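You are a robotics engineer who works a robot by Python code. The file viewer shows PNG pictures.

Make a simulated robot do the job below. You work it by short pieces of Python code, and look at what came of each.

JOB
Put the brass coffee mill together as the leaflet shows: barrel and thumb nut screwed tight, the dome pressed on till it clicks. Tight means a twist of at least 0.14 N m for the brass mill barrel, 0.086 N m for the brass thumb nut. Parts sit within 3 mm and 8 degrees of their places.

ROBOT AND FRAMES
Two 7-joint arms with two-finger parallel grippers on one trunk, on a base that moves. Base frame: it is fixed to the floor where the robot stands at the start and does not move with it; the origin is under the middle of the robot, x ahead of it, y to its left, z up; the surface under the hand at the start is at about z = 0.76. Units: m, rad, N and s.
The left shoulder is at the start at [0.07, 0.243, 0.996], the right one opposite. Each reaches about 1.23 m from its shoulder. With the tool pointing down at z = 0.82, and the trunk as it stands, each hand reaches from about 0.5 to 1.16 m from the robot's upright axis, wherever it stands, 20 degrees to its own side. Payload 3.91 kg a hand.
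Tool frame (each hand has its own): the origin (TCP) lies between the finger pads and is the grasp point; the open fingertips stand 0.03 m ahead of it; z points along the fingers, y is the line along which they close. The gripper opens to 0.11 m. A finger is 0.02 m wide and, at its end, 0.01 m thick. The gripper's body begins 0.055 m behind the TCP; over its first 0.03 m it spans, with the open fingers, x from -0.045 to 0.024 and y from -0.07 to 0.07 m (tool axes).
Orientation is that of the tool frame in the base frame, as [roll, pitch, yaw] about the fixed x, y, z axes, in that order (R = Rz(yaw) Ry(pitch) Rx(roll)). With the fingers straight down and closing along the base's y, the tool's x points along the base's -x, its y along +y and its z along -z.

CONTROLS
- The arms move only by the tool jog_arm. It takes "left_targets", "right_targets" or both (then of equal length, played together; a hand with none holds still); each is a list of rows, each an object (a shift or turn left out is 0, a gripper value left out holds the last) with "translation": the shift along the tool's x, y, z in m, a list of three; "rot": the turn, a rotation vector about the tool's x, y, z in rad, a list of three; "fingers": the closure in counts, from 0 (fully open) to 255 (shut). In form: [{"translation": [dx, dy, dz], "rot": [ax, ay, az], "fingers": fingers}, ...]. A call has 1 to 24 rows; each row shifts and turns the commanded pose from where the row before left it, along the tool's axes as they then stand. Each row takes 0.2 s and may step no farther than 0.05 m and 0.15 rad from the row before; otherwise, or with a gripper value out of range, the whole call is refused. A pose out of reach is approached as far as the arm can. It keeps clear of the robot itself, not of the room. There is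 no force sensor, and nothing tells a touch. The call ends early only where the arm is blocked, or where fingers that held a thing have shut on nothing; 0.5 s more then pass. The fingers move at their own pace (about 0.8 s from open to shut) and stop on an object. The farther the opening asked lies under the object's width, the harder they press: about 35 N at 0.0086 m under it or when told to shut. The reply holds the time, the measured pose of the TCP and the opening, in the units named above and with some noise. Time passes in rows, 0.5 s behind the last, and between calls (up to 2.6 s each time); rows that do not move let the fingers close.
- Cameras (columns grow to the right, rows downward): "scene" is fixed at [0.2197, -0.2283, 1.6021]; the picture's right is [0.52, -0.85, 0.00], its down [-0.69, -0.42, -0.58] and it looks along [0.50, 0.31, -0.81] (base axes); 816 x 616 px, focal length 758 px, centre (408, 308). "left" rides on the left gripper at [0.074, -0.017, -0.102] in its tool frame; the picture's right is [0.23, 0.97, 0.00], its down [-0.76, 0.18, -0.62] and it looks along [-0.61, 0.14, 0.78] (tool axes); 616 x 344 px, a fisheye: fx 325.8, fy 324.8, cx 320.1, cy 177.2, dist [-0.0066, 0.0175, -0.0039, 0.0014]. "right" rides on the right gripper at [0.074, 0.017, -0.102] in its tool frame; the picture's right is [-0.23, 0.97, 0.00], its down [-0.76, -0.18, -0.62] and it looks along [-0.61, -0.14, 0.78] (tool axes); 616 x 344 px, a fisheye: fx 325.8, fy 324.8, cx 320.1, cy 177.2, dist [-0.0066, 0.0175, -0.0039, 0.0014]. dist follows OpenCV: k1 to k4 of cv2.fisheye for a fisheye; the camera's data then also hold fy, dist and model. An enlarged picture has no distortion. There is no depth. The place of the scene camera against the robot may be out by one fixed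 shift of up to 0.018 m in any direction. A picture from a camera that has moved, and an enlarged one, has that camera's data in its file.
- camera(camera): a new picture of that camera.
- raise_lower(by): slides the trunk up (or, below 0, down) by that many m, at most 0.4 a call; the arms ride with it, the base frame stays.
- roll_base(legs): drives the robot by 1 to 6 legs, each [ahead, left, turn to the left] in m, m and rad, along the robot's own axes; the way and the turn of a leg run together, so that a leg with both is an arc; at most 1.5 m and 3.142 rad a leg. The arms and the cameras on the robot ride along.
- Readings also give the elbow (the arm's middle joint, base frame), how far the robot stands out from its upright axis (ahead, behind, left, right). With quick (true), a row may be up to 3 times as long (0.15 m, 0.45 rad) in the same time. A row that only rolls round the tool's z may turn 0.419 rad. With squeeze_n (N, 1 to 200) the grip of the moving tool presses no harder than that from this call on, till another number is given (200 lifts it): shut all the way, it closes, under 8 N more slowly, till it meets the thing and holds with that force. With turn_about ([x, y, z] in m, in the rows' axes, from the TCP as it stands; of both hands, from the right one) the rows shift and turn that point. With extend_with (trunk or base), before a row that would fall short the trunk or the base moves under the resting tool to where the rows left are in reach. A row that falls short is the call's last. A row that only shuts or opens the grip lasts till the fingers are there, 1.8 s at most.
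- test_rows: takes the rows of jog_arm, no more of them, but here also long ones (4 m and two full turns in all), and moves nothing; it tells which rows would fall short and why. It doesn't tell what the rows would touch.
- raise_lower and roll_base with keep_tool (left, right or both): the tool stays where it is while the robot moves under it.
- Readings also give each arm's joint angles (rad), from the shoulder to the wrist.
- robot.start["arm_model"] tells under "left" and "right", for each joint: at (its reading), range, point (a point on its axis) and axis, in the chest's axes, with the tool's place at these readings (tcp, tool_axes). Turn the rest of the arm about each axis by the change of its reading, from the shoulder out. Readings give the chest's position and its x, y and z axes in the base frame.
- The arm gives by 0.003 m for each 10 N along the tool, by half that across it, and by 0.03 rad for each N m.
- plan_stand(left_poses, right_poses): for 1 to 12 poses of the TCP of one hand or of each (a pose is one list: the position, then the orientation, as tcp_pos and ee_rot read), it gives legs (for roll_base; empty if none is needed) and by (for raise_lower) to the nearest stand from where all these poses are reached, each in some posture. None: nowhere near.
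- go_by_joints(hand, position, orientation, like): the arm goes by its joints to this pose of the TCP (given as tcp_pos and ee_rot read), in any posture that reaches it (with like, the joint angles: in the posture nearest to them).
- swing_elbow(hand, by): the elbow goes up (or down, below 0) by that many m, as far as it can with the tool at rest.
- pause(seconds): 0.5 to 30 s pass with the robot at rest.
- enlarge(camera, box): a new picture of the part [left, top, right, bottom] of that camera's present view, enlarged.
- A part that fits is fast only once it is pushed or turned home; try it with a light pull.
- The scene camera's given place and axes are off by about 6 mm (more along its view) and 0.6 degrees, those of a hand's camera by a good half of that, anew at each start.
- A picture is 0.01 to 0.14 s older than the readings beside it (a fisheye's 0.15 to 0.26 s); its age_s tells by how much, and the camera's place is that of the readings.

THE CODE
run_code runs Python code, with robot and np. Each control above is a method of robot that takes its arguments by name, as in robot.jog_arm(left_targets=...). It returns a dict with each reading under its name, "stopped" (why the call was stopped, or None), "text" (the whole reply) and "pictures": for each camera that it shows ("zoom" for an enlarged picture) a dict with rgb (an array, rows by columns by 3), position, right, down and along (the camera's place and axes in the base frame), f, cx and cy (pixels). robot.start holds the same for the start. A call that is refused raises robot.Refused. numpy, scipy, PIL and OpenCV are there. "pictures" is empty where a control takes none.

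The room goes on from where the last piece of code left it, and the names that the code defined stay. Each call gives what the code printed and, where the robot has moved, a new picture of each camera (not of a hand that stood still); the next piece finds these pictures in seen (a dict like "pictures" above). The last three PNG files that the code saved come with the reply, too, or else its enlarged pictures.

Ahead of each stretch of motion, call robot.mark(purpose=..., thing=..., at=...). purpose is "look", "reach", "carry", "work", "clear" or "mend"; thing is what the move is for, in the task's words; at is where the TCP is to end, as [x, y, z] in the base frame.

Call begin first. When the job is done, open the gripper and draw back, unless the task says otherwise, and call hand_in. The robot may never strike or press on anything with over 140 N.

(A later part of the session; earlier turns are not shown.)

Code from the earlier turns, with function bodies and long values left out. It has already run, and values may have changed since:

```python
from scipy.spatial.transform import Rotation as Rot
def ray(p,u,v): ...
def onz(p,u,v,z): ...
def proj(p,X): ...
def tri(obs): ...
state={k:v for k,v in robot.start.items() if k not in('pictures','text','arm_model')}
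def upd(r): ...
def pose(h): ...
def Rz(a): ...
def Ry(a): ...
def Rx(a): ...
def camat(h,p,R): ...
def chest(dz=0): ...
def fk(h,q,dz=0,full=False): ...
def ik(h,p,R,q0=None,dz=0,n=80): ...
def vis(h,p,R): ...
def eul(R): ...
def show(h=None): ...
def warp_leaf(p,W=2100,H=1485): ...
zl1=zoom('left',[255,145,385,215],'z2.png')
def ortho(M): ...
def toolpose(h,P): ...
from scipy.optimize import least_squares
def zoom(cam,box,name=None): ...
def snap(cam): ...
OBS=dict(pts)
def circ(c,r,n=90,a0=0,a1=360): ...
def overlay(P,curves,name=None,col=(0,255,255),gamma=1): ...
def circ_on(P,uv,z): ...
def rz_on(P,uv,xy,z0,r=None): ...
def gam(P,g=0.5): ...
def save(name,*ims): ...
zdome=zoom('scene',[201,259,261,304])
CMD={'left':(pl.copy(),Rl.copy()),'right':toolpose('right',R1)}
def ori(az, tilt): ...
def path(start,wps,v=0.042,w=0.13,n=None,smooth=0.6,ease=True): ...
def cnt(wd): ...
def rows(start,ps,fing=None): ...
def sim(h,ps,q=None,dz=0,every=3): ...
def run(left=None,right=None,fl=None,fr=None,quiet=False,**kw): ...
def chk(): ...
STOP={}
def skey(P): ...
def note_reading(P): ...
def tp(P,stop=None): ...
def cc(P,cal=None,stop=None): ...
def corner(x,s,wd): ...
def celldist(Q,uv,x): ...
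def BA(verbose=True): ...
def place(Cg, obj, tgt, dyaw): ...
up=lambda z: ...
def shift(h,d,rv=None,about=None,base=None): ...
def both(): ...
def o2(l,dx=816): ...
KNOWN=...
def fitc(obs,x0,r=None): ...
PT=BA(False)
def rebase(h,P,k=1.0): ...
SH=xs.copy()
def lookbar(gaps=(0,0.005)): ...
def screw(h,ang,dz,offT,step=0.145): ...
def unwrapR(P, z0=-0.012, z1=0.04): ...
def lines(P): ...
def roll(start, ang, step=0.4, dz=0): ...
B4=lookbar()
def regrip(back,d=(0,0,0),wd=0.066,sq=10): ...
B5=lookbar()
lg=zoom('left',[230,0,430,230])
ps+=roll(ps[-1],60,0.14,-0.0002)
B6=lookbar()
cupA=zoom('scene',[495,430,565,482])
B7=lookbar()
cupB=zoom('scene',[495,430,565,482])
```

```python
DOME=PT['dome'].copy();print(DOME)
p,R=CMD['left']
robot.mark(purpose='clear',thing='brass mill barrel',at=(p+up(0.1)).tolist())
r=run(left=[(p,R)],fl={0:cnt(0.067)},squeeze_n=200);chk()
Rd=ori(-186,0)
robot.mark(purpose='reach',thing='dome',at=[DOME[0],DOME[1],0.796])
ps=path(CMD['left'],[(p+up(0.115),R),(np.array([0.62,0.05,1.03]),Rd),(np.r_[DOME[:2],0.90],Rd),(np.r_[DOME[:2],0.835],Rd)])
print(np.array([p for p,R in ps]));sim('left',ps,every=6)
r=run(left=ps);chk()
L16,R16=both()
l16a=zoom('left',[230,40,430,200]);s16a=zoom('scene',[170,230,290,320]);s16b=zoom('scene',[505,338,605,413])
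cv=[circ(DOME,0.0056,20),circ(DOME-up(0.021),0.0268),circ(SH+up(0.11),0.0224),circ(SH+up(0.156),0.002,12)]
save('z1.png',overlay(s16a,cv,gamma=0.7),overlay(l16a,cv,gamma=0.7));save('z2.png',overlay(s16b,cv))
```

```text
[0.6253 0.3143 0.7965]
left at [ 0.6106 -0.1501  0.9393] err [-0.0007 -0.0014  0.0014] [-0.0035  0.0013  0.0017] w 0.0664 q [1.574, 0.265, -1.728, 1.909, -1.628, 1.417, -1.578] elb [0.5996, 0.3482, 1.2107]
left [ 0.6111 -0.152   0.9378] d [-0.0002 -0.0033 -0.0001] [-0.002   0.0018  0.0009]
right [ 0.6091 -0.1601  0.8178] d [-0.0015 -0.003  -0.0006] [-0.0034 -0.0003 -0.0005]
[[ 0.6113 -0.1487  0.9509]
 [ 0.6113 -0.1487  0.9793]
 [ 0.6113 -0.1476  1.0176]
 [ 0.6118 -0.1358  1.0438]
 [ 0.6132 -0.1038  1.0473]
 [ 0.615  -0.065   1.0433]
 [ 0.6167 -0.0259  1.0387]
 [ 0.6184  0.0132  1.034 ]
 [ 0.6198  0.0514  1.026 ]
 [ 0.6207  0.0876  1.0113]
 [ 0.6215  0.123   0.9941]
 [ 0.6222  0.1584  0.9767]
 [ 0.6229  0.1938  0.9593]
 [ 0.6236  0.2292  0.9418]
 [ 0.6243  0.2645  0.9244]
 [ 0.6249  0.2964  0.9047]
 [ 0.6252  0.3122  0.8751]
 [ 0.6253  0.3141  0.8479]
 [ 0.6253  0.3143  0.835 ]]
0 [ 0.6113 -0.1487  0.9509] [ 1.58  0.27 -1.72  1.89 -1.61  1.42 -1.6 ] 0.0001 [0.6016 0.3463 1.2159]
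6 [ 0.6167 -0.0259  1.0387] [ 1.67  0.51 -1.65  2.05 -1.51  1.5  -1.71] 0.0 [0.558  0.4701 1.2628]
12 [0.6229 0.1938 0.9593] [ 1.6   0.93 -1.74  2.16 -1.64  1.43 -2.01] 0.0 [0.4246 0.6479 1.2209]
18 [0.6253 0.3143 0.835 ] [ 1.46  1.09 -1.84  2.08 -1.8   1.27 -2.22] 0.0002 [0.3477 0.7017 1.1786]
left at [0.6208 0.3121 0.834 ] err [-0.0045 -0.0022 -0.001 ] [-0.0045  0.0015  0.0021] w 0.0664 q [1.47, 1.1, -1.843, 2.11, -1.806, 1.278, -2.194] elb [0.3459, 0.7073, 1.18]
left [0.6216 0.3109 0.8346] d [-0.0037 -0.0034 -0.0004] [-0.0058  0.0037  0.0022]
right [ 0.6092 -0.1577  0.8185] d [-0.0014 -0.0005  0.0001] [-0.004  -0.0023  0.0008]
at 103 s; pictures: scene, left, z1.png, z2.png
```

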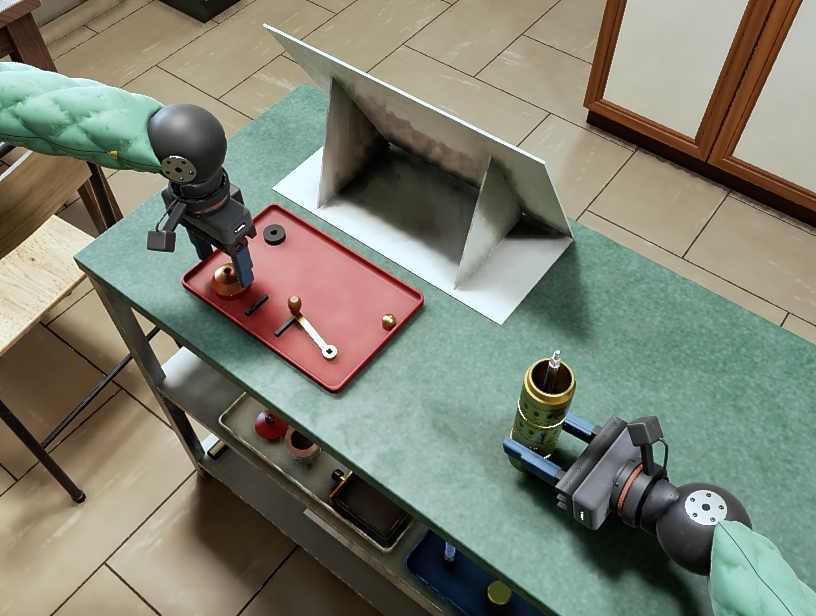

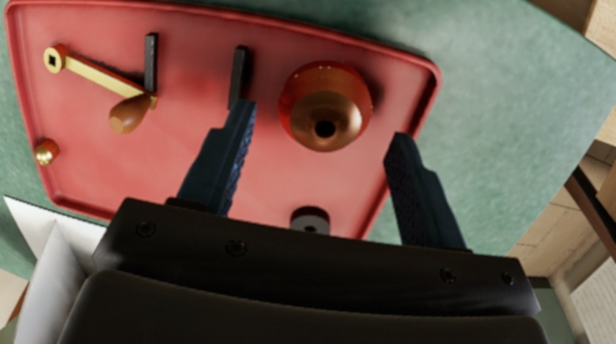

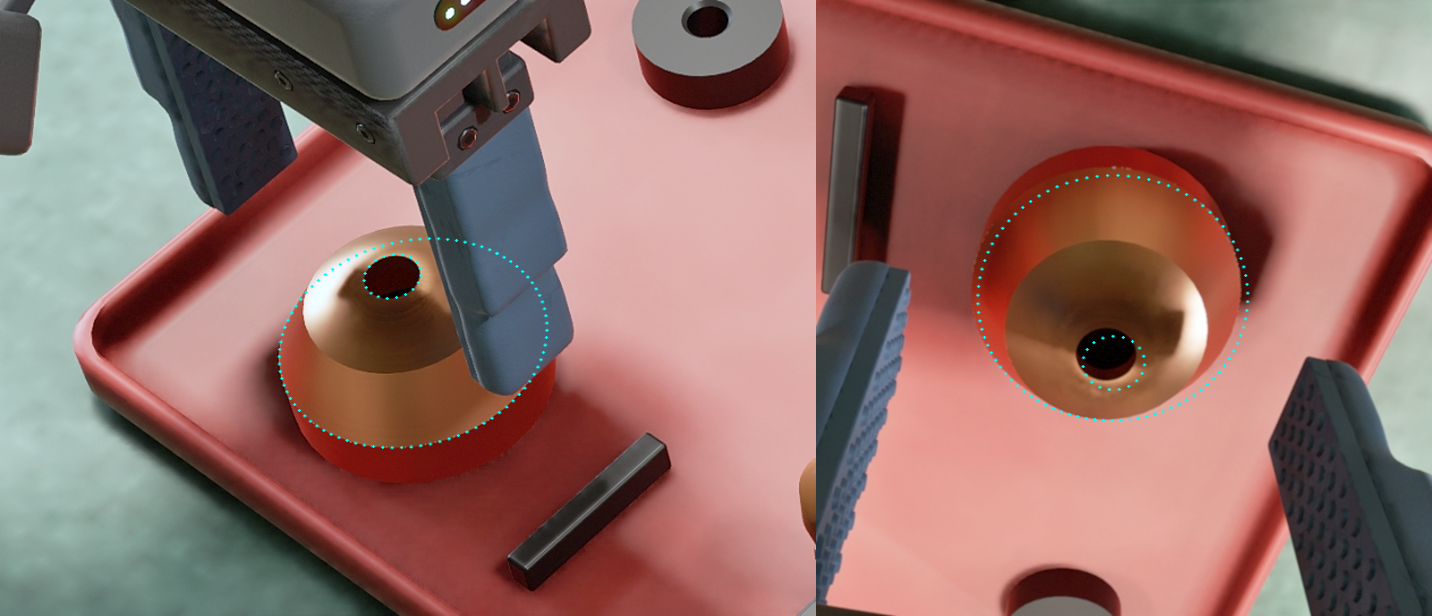

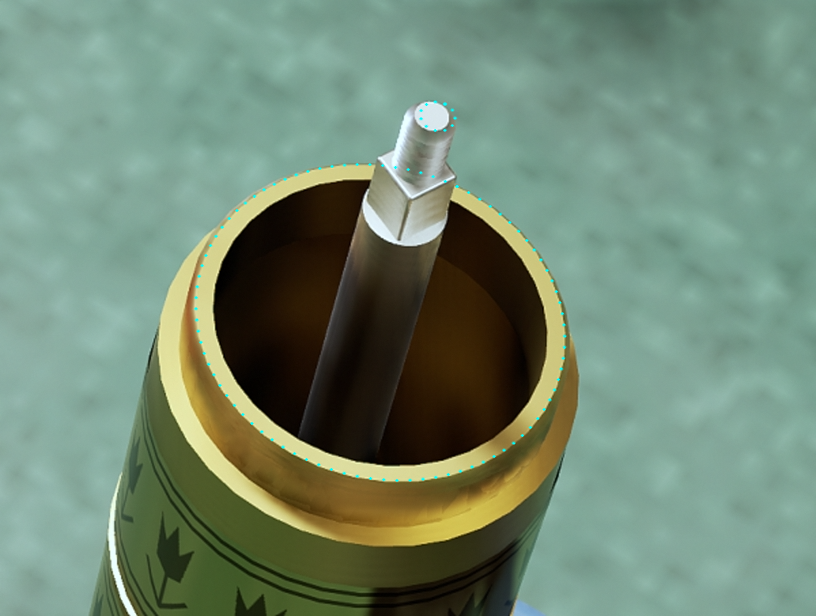

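```python
l16b=zoom('left',[25,30,175,175]);s16c=zoom('scene',[365,300,415,340])
OBS['dome']=[(zdome,362.5,158),(zl1,151,348),(l16a,1106-816,354)]
KNOWN+=[(s16a,228,214,L16,corner(1,1,0.0664),0.0003),(s16a,298,157,L16,corner(-1,1,0.0664),0.0003),(l16a,1307-816,357,L16,corner(1,1,0.0664),0.0002),(l16a,1268-816,444,L16,corner(-1,1,0.0664),0.0002),(l16a,910-816,271,L16,corner(1,-1,0.0664),0.0002)]
PT=BA(False);DOME=PT['dome'].copy();print(DOME,STOP[skey(L16)])
zb_=rz_on(zdome,[(400,571),(250,535),(690,340)],DOME,0.76,0.0268);print(zb_,rz_on(l16a,o2([(1115,146),(1020,185)]),DOME,0.76,0.0268))
p,R=tp(L16);print(p-CMD['left'][0],Rot.from_matrix(R@CMD['left'][1].T).as_rotvec())
rebase('left',L16,0.8)
ps=path(CMD['left'],[(np.r_[DOME[:2],0.815],Rd),(np.r_[DOME[:2],0.7958],Rd)],n=5,smooth=0)
r=run(left=ps);chk()
L17,R17=both()
l17a=zoom('left',[230,60,430,220]);s17a=zoom('scene',[180,245,280,320])
cv=[circ(DOME,0.0056,20),circ(DOME-up(0.021),0.0268)]
save('z1.png',overlay(s17a,cv,gamma=0.7),overlay(l17a,cv,gamma=0.7));save('z2.png',s16c['rgb'],l16b['rgb'])
```

```text
{'scene': array([-0.002 ,  0.0159, -0.0006,  0.0033, -0.0055,  0.0041]), 'left': array([-0.0017, -0.0021, -0.0055, -0.0019, -0.0009, -0.0026]), 'right': array([-0.0017,  0.0033,  0.0004, -0.0001,  0.0026, -0.0056])}
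[0.6246 0.3136 0.7968] [ 0.0005  0.0013 -0.      0.0008 -0.0012 -0.0001]
(array([0.7643]), np.float64(0.00016180871294795354)) (array([0.767]), np.float64(0.000787513262177221))
[-0.0032 -0.0021 -0.0004] [-0.005   0.0025  0.0021]
left at [0.6238 0.3144 0.7969] err [-0.0008  0.0008  0.0011] [-0.0039 -0.0026  0.0011] w 0.0664 q [1.417, 1.08, -1.857, 2.072, -1.857, 1.234, -2.192] elb [0.3507, 0.7015, 1.1611]
left [0.6244 0.3133 0.7951] d [-0.0002 -0.0004 -0.0007] [-0.0009 -0.0031  0.0025]
right [ 0.6092 -0.1576  0.8186] d [-0.0014 -0.0005  0.0001] [-0.0043 -0.0024  0.0008]
at 104 s; pictures: scene, left, z1.png, z2.png
```

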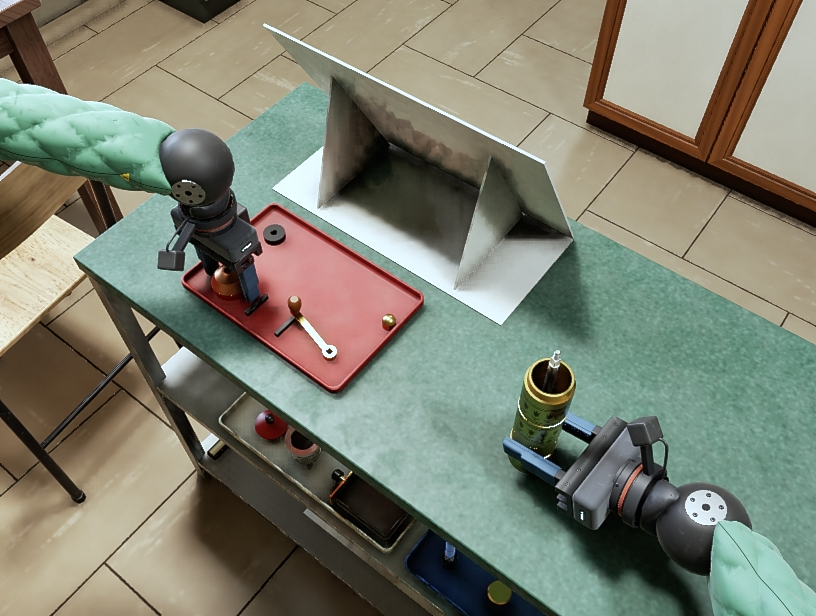

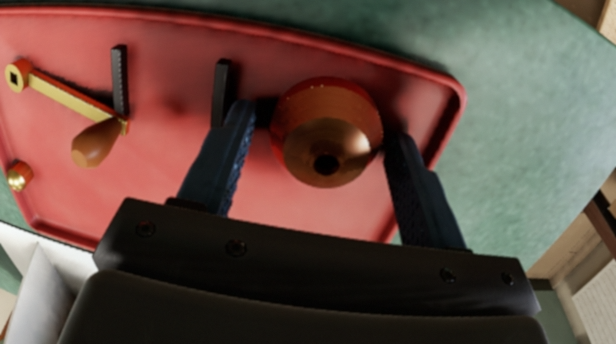

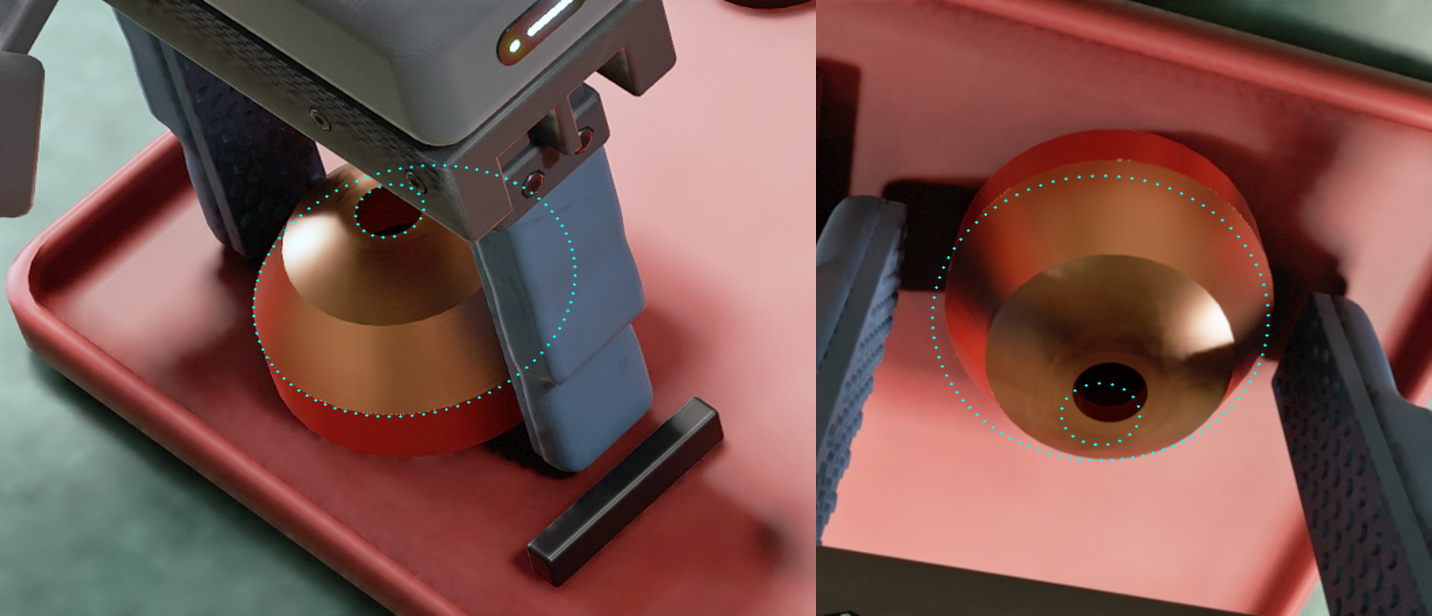

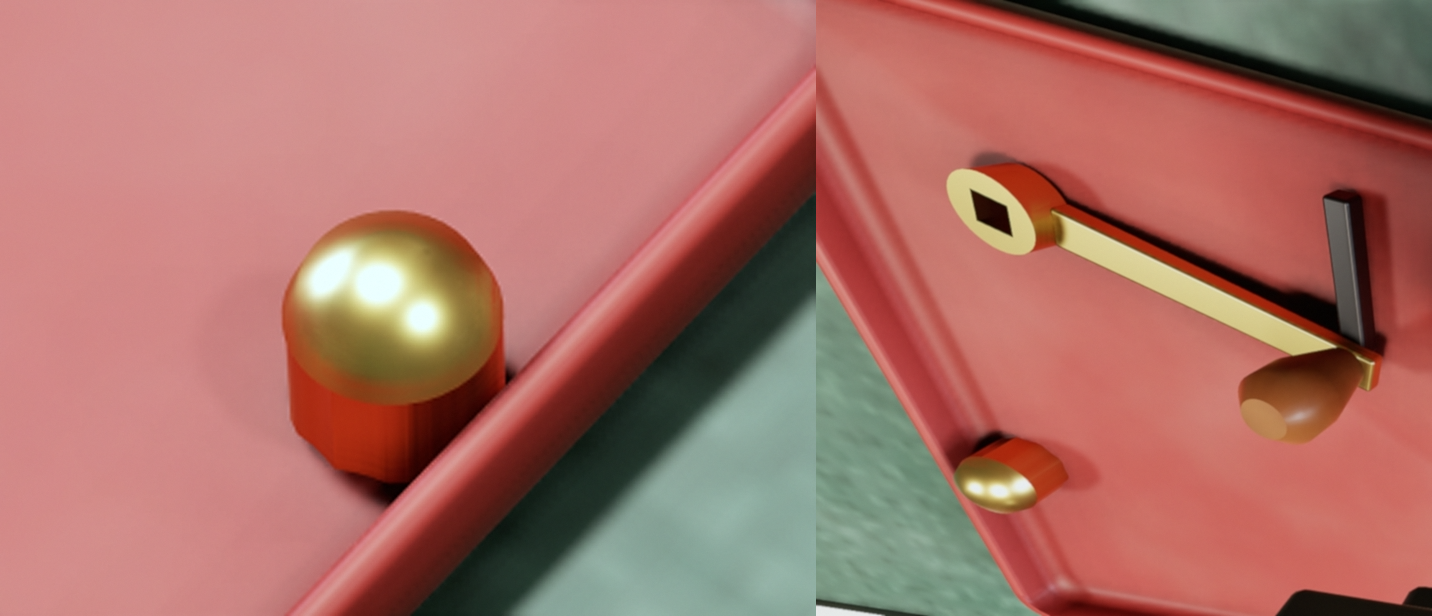

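```python
def fitstop(H,pts_w,pts_t,prior=(0.002,0.003)):
    # true hand pose at the stop of picture H: pts_w=[(hand picture,u,v,world point)], pts_t=[(other picture,u,v,tool point)]
    k=skey(H);STOP.pop(k,None);p0,R0=tp(H)
    def f(d):
        st=dict(STOP);st[k]=d;p,R=tp(H,st);out=[]
        for P,u,v,X in pts_w:
            Q=cc(P,None,st);out+=list((proj(Q,X)[0]-[u,v])*np.linalg.norm(X-Q['position'])/P['f']/0.0003)
        for P,u,v,X in pts_t:
            Q=cc(P);X=p+R@X;out+=list((proj(Q,X)[0]-[u,v])*np.linalg.norm(X-Q['position'])/P['f']/0.0003)
        return np.r_[out,(p-p0)/prior[0],Rot.from_matrix(R@R0.T).as_rotvec()/prior[1]]
    s=least_squares(f,np.zeros(6),x_scale=0.001);STOP[k]=s.x;p,R=tp(H)
    print('true',p,'vs read',p-p0,'vs cmd',p-CMD[H['cam']][0],Rot.from_matrix(R@CMD[H['cam']][1].T).as_rotvec(),'res mm',np.round(s.fun[:-6]*0.3,1))
    return p,R
l17b=zoom('left',[0,35,150,185]);
p,R=fitstop(L17,[(l17a,1110-816,392,DOME)],[(s17a,250,258,corner(1,1,0.0664))])
print(R.T@(DOME-p))
cv=[circ(DOME,0.0056,20),circ(DOME-up(0.021),0.0268),np.array([p+R@corner(a,b,0.0664) for a in(1,-1) for b in(1,-1)]),np.array([PT['hub'],PT['knob'],PT['bar2'],PT['bar1']])]
save('z1.png',overlay(s17a,cv,gamma=0.5),overlay(l17b,cv,gamma=0.7))
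```

```text
true [0.6257 0.3126 0.7986] vs read [ 0.0016 -0.0012  0.0026] vs cmd [ 0.0011 -0.0011  0.0028] [-0.0035 -0.0019  0.0032] res mm [ 0.   0.5  0.1 -0.4]
[0.0012 0.001  0.0018]
at 104 s; pictures: z1.png
```

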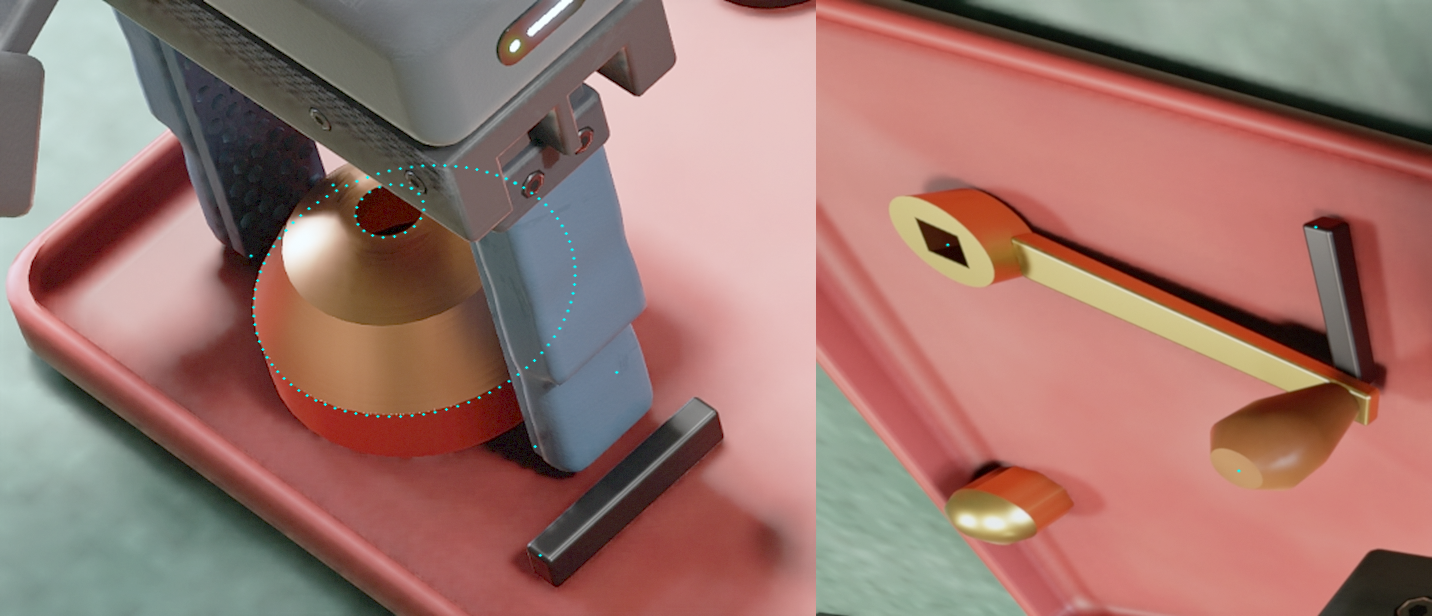

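```python
c=shift('left',[-0.0009,0.0009,-0.0025])
r=run(left=[c,c,c],fl={2:255},squeeze_n=35);chk()
L18,R18=both()
l18a=zoom('left',[230,60,430,220]);s18a=zoom('scene',[180,245,280,320])
cv=[circ(DOME,0.0056,20),circ(DOME-up(0.021),0.0268)]
save('z1.png',overlay(s18a,cv,gamma=0.5),overlay(l18a,cv,gamma=0.6))
```

```text
left at [0.624  0.3149 0.7961] err [0.0003 0.0004 0.0028] [-0.0029 -0.0027  0.0031] w 0.052 q [1.415, 1.08, -1.857, 2.07, -1.859, 1.234, -2.194] elb [0.3507, 0.7015, 1.1611]
left [0.6242 0.3153 0.7934] d [0.0005 0.0007 0.0001] [-0.0001 -0.0004  0.0018]
right [ 0.6091 -0.1576  0.8186] d [-0.0014 -0.0005  0.0001] [-0.0044 -0.0024  0.0007]
at 106 s; pictures: scene, left, z1.png
```

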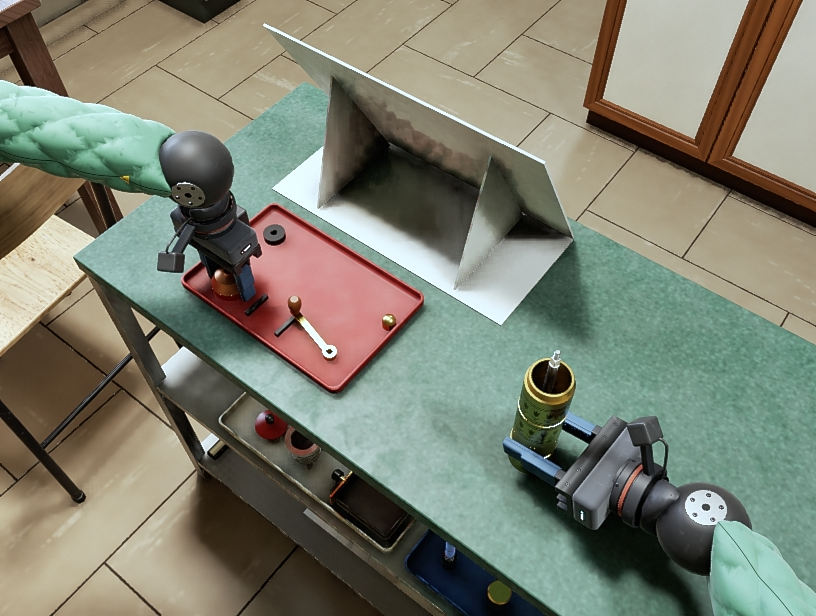

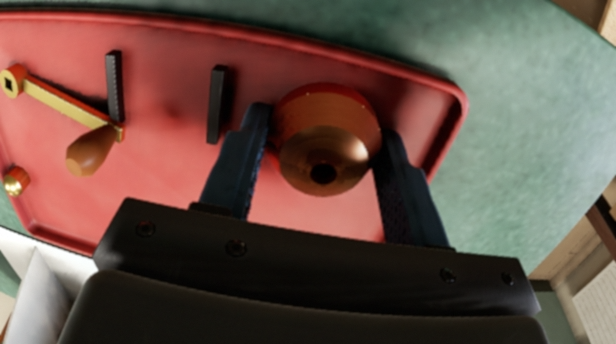

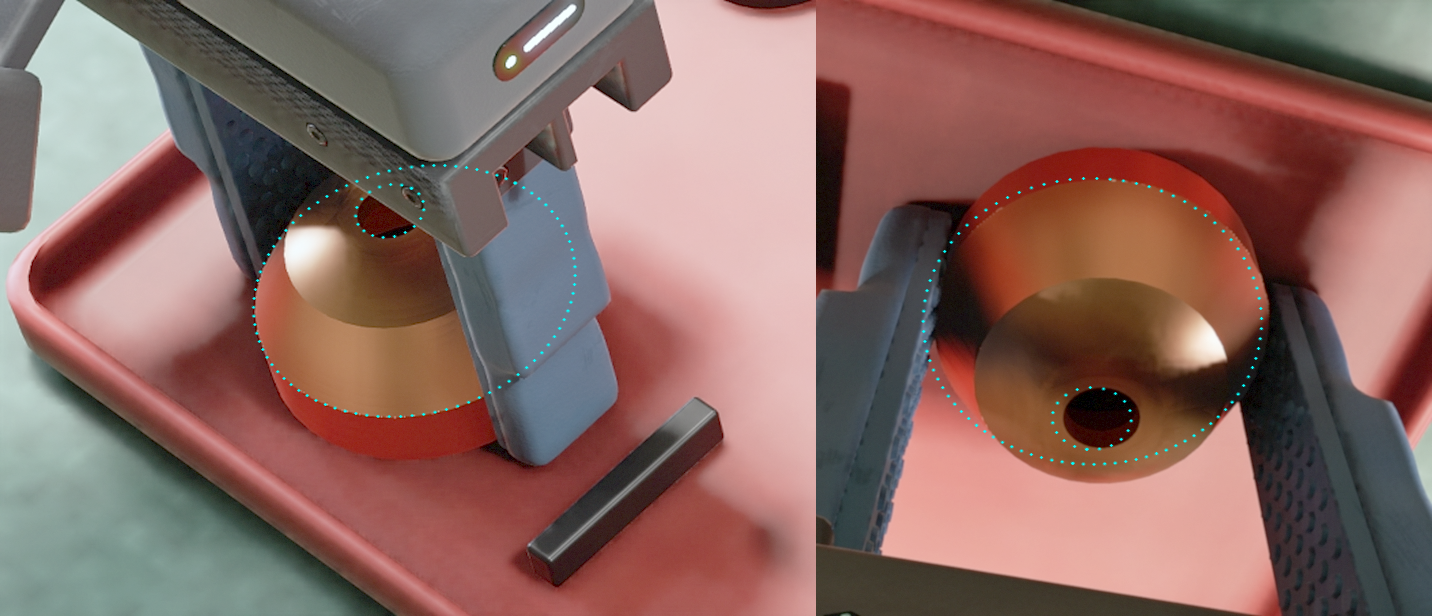

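```python
def intool(P,u,v,z=None,y=None):
    p,R=tp(P);o,d=ray(cc(P),u,v);o=R.T@(o-p);d=R.T@d
    return o+d*((z-o[2])/d[2] if z is not None else (y-o[1])/d[1])
domeT=intool(l18a,1102-816,417,z=-0.0007);print(domeT)
CG=CMD['left'];Rd2=ori(-95,0)
robot.mark(purpose='carry',thing='dome',at=[SH[0],SH[1],0.961])
tx=np.array([0.6112,-0.1490])
ps=path(CG,[(CG[0]+up(0.06),Rd),(np.array([0.615,-0.02,1.04]),ori(-115,0)),(np.r_[tx,1.048],Rd2),(np.r_[tx,1.024],Rd2)])
print(np.array([p for p,R in ps]))
r=run(left=ps);chk()
L19,R19=both();p,R=tp(L19)
l19a=zoom('left',[230,20,430,220]);s19a=zoom('scene',[500,305,630,420])
dn=p+R@domeT;print(dn)
cv=[circ(dn,0.0056,20),circ(dn-up(0.0325),0.0268),circ(SH+up(0.11),0.0224),circ(SH+up(0.1003),0.026)]
save('z1.png',overlay(s19a,cv,gamma=0.7),overlay(l19a,cv,gamma=0.7))
```

```text
[-0.001   0.0003 -0.0007]
[[ 0.6237  0.3143  0.8065]
 [ 0.6236  0.3115  0.834 ]
 [ 0.6231  0.293   0.8629]
 [ 0.6223  0.2611  0.8831]
 [ 0.6214  0.2271  0.9021]
 [ 0.6205  0.1932  0.921 ]
 [ 0.6197  0.1592  0.94  ]
 [ 0.6188  0.1253  0.9589]
 [ 0.6179  0.0913  0.9779]
 [ 0.617   0.0574  0.9968]
 [ 0.6161  0.0234  1.0157]
 [ 0.6152 -0.0114  1.0325]
 [ 0.6141 -0.0495  1.0412]
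 [ 0.6129 -0.0898  1.0442]
 [ 0.6118 -0.127   1.0433]
 [ 0.6113 -0.1441  1.0322]
 [ 0.6112 -0.149   1.024 ]]
left at [ 0.6111 -0.149   1.025 ] err [-0.0001  0.      0.001 ] [-0.001   0.0005  0.0061] w 0.052 q [1.634, 0.279, -1.625, 1.925, -1.536, 1.51, -0.007] elb [0.5973, 0.354, 1.2492]
left [ 0.6116 -0.1486  1.0249] d [0.0004 0.0004 0.0009] [-0.0035  0.0002  0.0059]
right [ 0.6091 -0.16    0.8171] d [-0.0015 -0.0028 -0.0013] [-0.0048  0.0013  0.0002]
[ 0.6111 -0.1478  1.0257]
at 110 s; pictures: scene, left, z1.png
```

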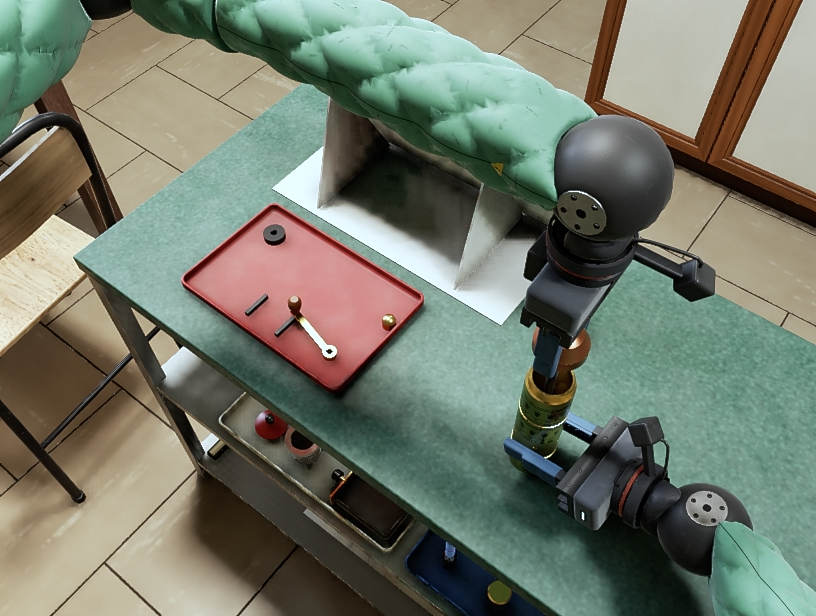

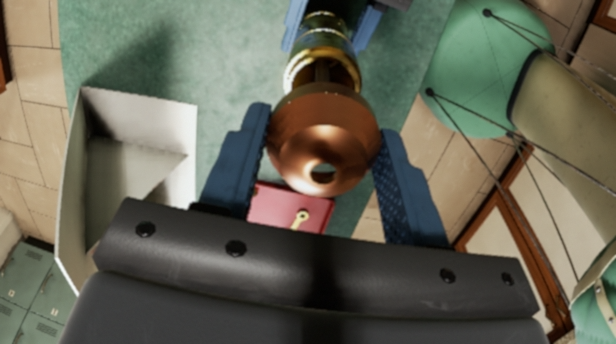

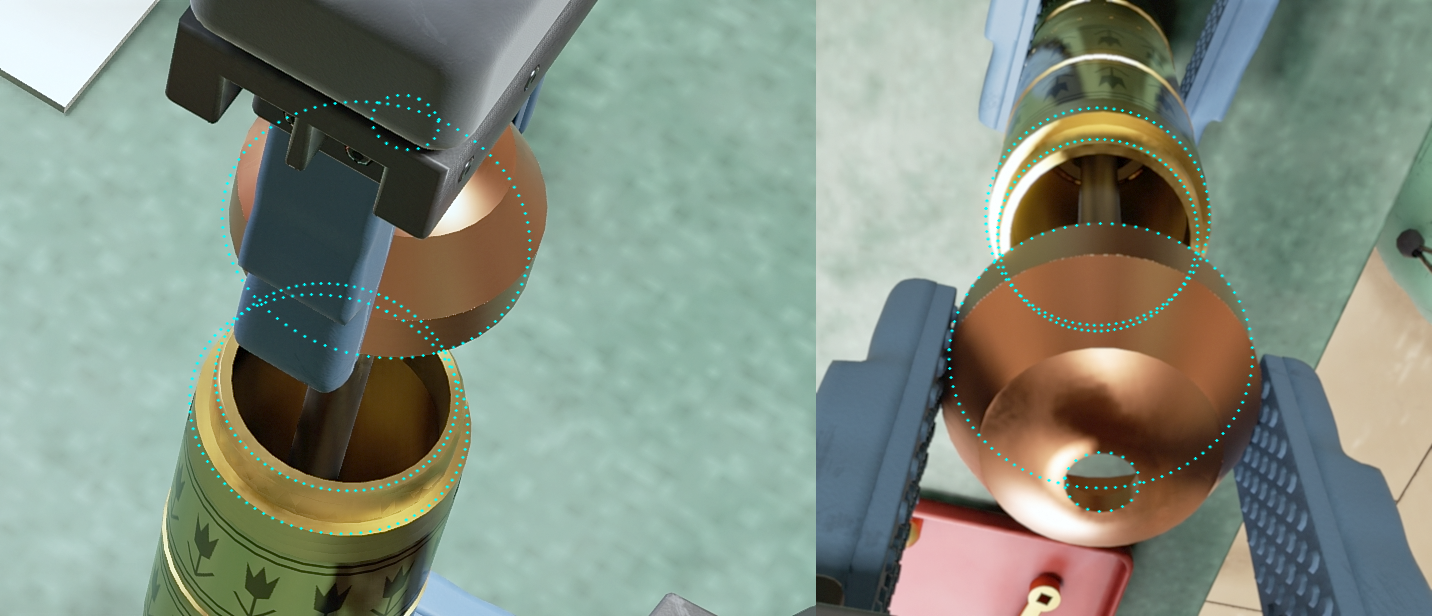

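```python
ps=[shift('left',[0.0002,-0.0002,-z]) for z in (0.006,0.018,0.029,0.036,0.040,0.0435)]
r=run(left=ps);chk()
def lookdome(bs=(505,325,615,420)):
    L,R_=both();p,R=tp(L)
    l=zoom('left',[255,70,395,210]);s=zoom('scene',bs);lz=zoom('left',[294,145,354,235])
    dn=p+R@domeT;print('dome top',dn)
    cv=[circ(dn,0.0056,20),circ(dn-up(0.0325),0.0268),circ(SH+up(0.1003),0.026)]
    save('z1.png',overlay(s,cv,gamma=0.7),overlay(l,cv[:2],gamma=0.7));save('z2.png',overlay(lz,[np.array([dn+up(z) for z in np.arange(-0.004,0.026,0.002)])],gamma=0.8))
    return L,R_,s,l,lz
D1=lookdome()
```

```text
left at [ 0.6112 -0.1492  0.9798] err [-0.0002  0.     -0.0007] [-0.0011 -0.0015  0.0061] w 0.052 q [1.588, 0.276, -1.663, 1.92, -1.595, 1.477, -0.005] elb [0.5994, 0.3554, 1.2244]
left [ 0.6133 -0.1486  0.9806] d [0.0019 0.0006 0.0001] [-0.0048  0.      0.006 ]
right [ 0.6091 -0.16    0.8171] d [-0.0015 -0.0028 -0.0013] [-0.0048  0.0011  0.0005]
dome top [ 0.6121 -0.1479  0.9809]
at 112 s; pictures: scene, left, z1.png, z2.png
```

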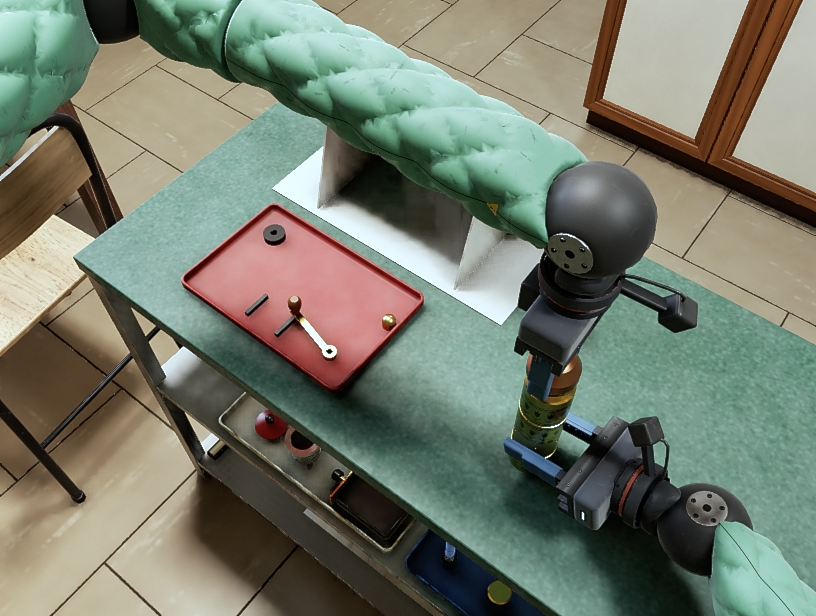

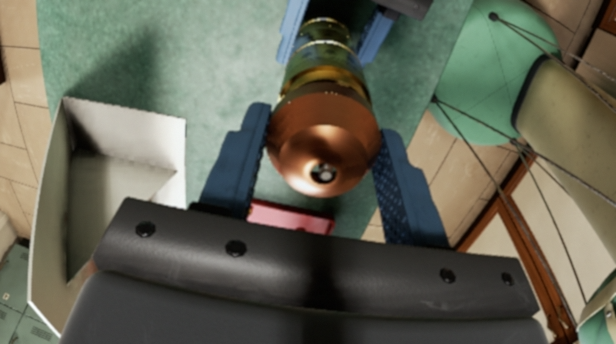

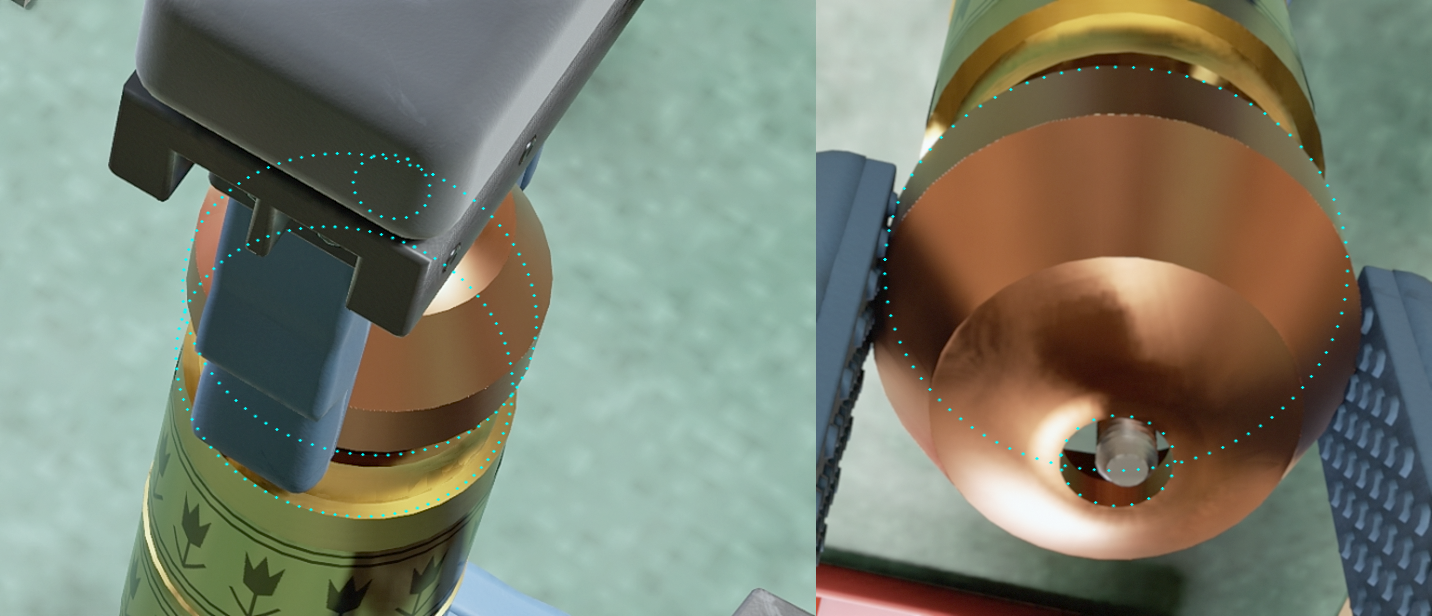

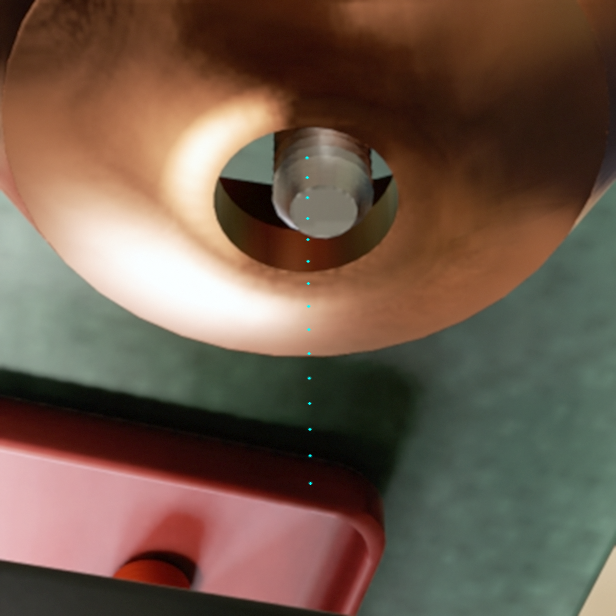

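```python
ps=[shift('left',[-0.0008,-0.0008,-z]) for z in (0.001,0.004,0.008,0.012,0.016,0.019,0.022)]
r=run(left=ps);chk()
D2=lookdome()
```

```text
left at [ 0.6108 -0.1509  0.9617] err [ 0.0002 -0.0009  0.0032] [0.001  0.0003 0.0061] w 0.052 q [1.567, 0.271, -1.681, 1.913, -1.621, 1.464, -0.005] elb [0.601, 0.3505, 1.2117]
left [ 0.6114 -0.1498  0.9608] d [0.0008 0.0002 0.0023] [-0.0017 -0.001   0.0055]
right [ 0.609  -0.1599  0.8171] d [-0.0015 -0.0027 -0.0013] [-0.0053  0.0018  0.0003]
dome top [ 0.6109 -0.1494  0.9619]
at 113 s; pictures: scene, left, z1.png, z2.png
```

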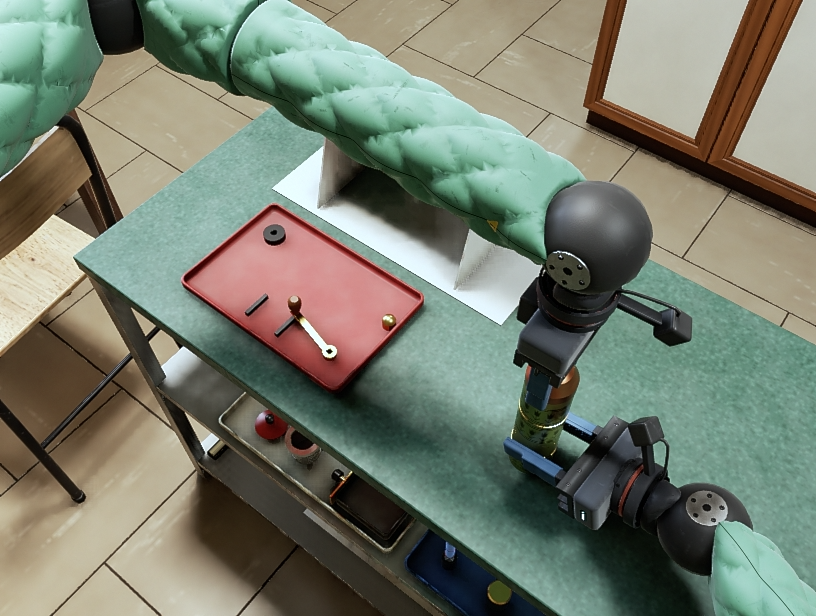

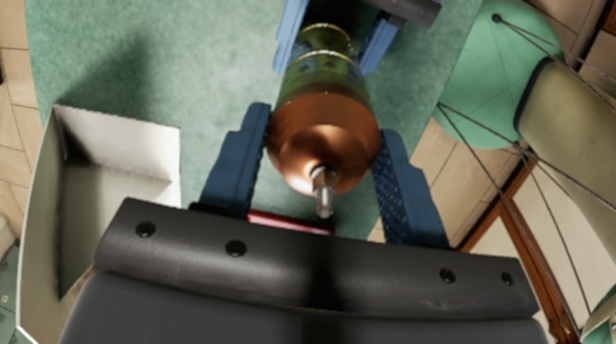

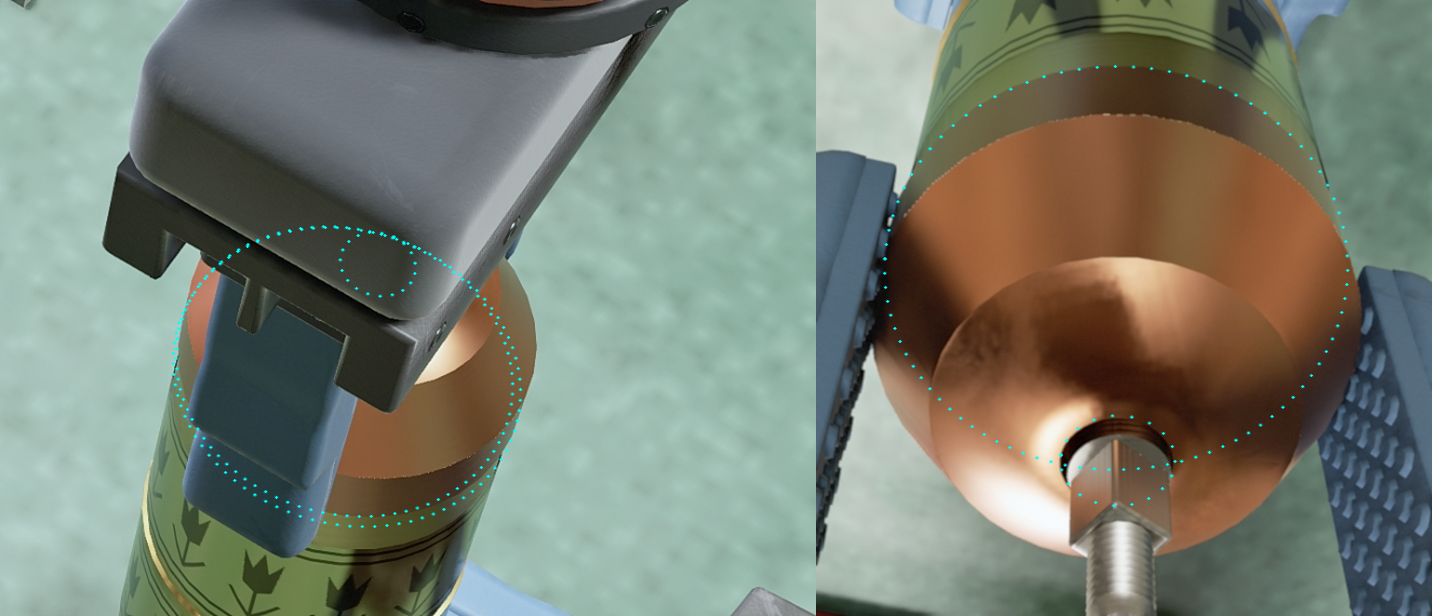

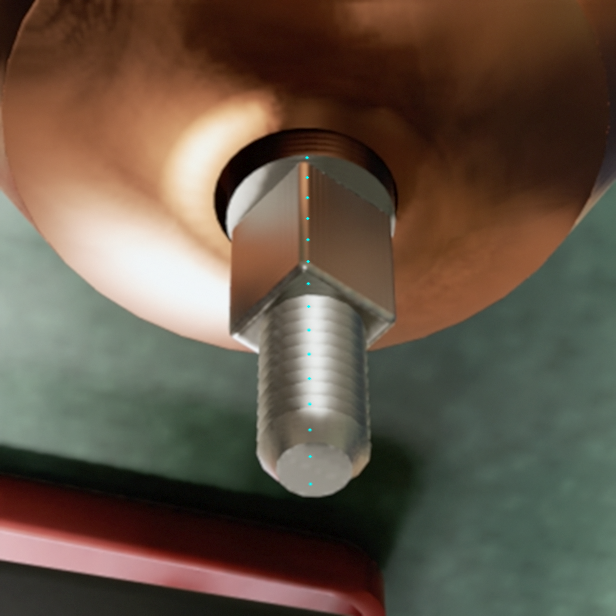

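```python
ps=[shift('left',[0,0,-z]) for z in (0.002,0.004,0.006,0.0075)]
robot.mark(purpose='work',thing='dome',at=ps[-1][0].tolist())
r=run(left=ps);chk()
D3=lookdome()
save('z2.png',D2[4]['rgb'],D3[4]['rgb'])
```

```text
left at [ 0.6108 -0.1508  0.9616] err [ 0.0002 -0.0008  0.0106] [-0.001   0.0005  0.0061] w 0.052 q [1.566, 0.271, -1.681, 1.911, -1.621, 1.463, -0.007] elb [0.5997, 0.351, 1.21]
left [ 0.6114 -0.1497  0.9606] d [0.0008 0.0003 0.0096] [-0.0026 -0.001   0.0052]
right [ 0.6091 -0.1599  0.817 ] d [-0.0014 -0.0027 -0.0014] [-0.0058  0.0022  0.    ]
dome top [ 0.6109 -0.1493  0.9618]
at 114 s; pictures: scene, z1.png, z2.png
```

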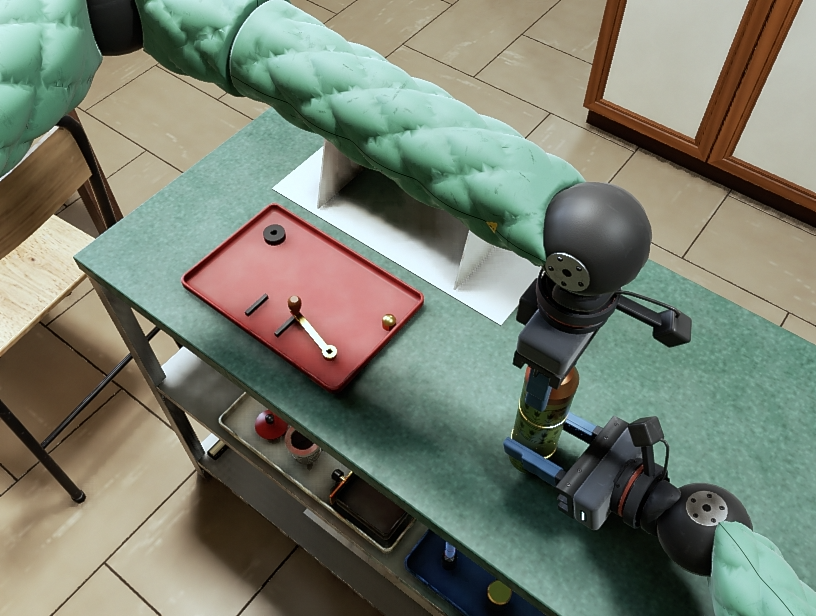

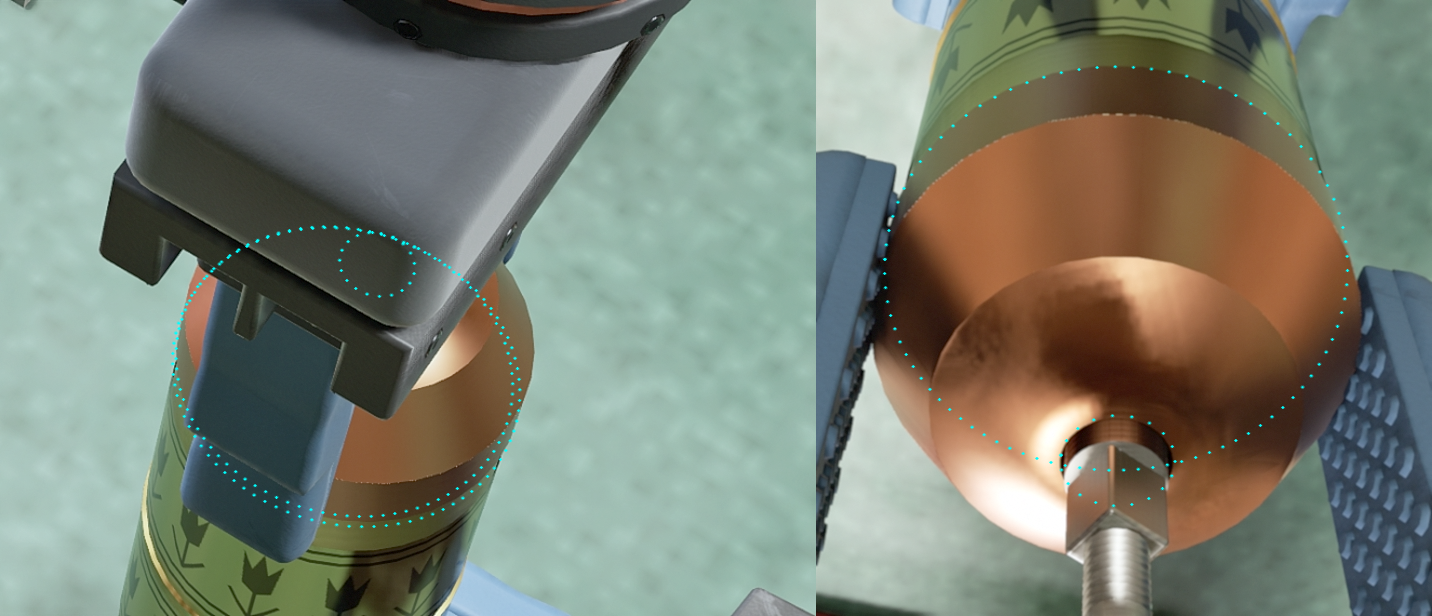

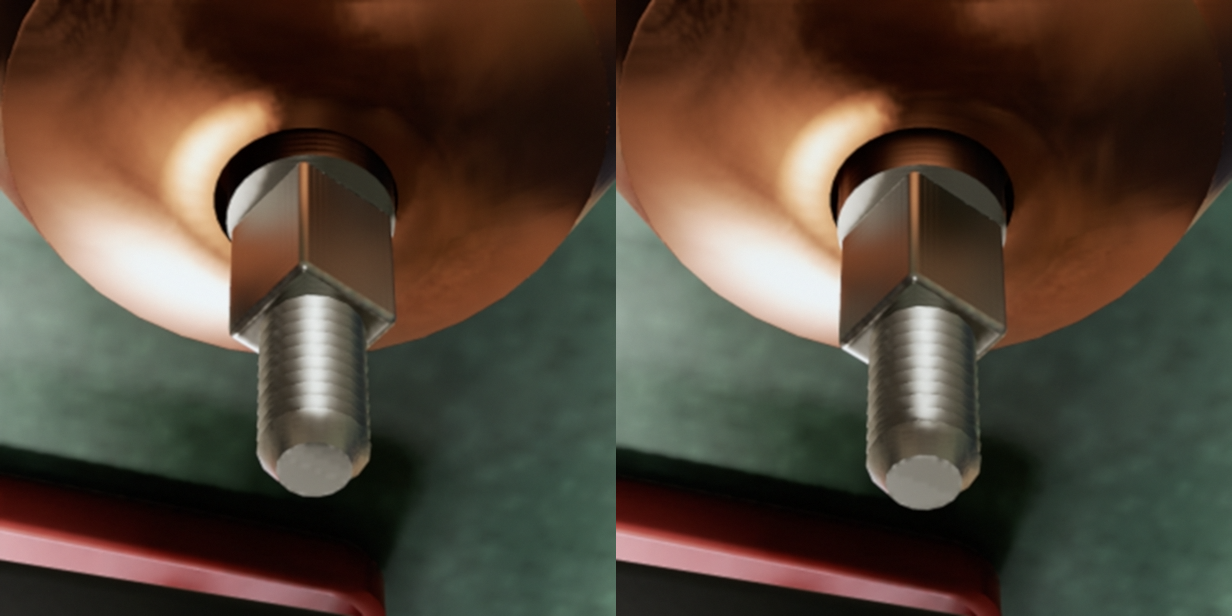

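```python
ps=[shift('left',[0,0,z]) for z in (0.005,0.009,0.011,0.0123)]
r=run(left=ps);chk()
D4=lookdome()
save('z2.png',D3[4]['rgb'],D4[4]['rgb'])
```

```text
left at [ 0.6114 -0.1494  0.9604] err [ 0.0008  0.0006 -0.0029] [-0.0041 -0.0013  0.0091] w 0.052 q [1.566, 0.276, -1.677, 1.916, -1.62, 1.461, -0.005] elb [0.599, 0.3551, 1.209]
left [ 0.6131 -0.1484  0.9603] d [ 0.0025  0.0016 -0.003 ] [-0.0077  0.0012  0.0069]
right [ 0.6107 -0.1593  0.8191] d [ 0.0002 -0.0021  0.0007] [-0.0051  0.0009 -0.001 ]
dome top [ 0.6121 -0.1479  0.9611]
at 115 s; pictures: scene, z1.png, z2.png
```

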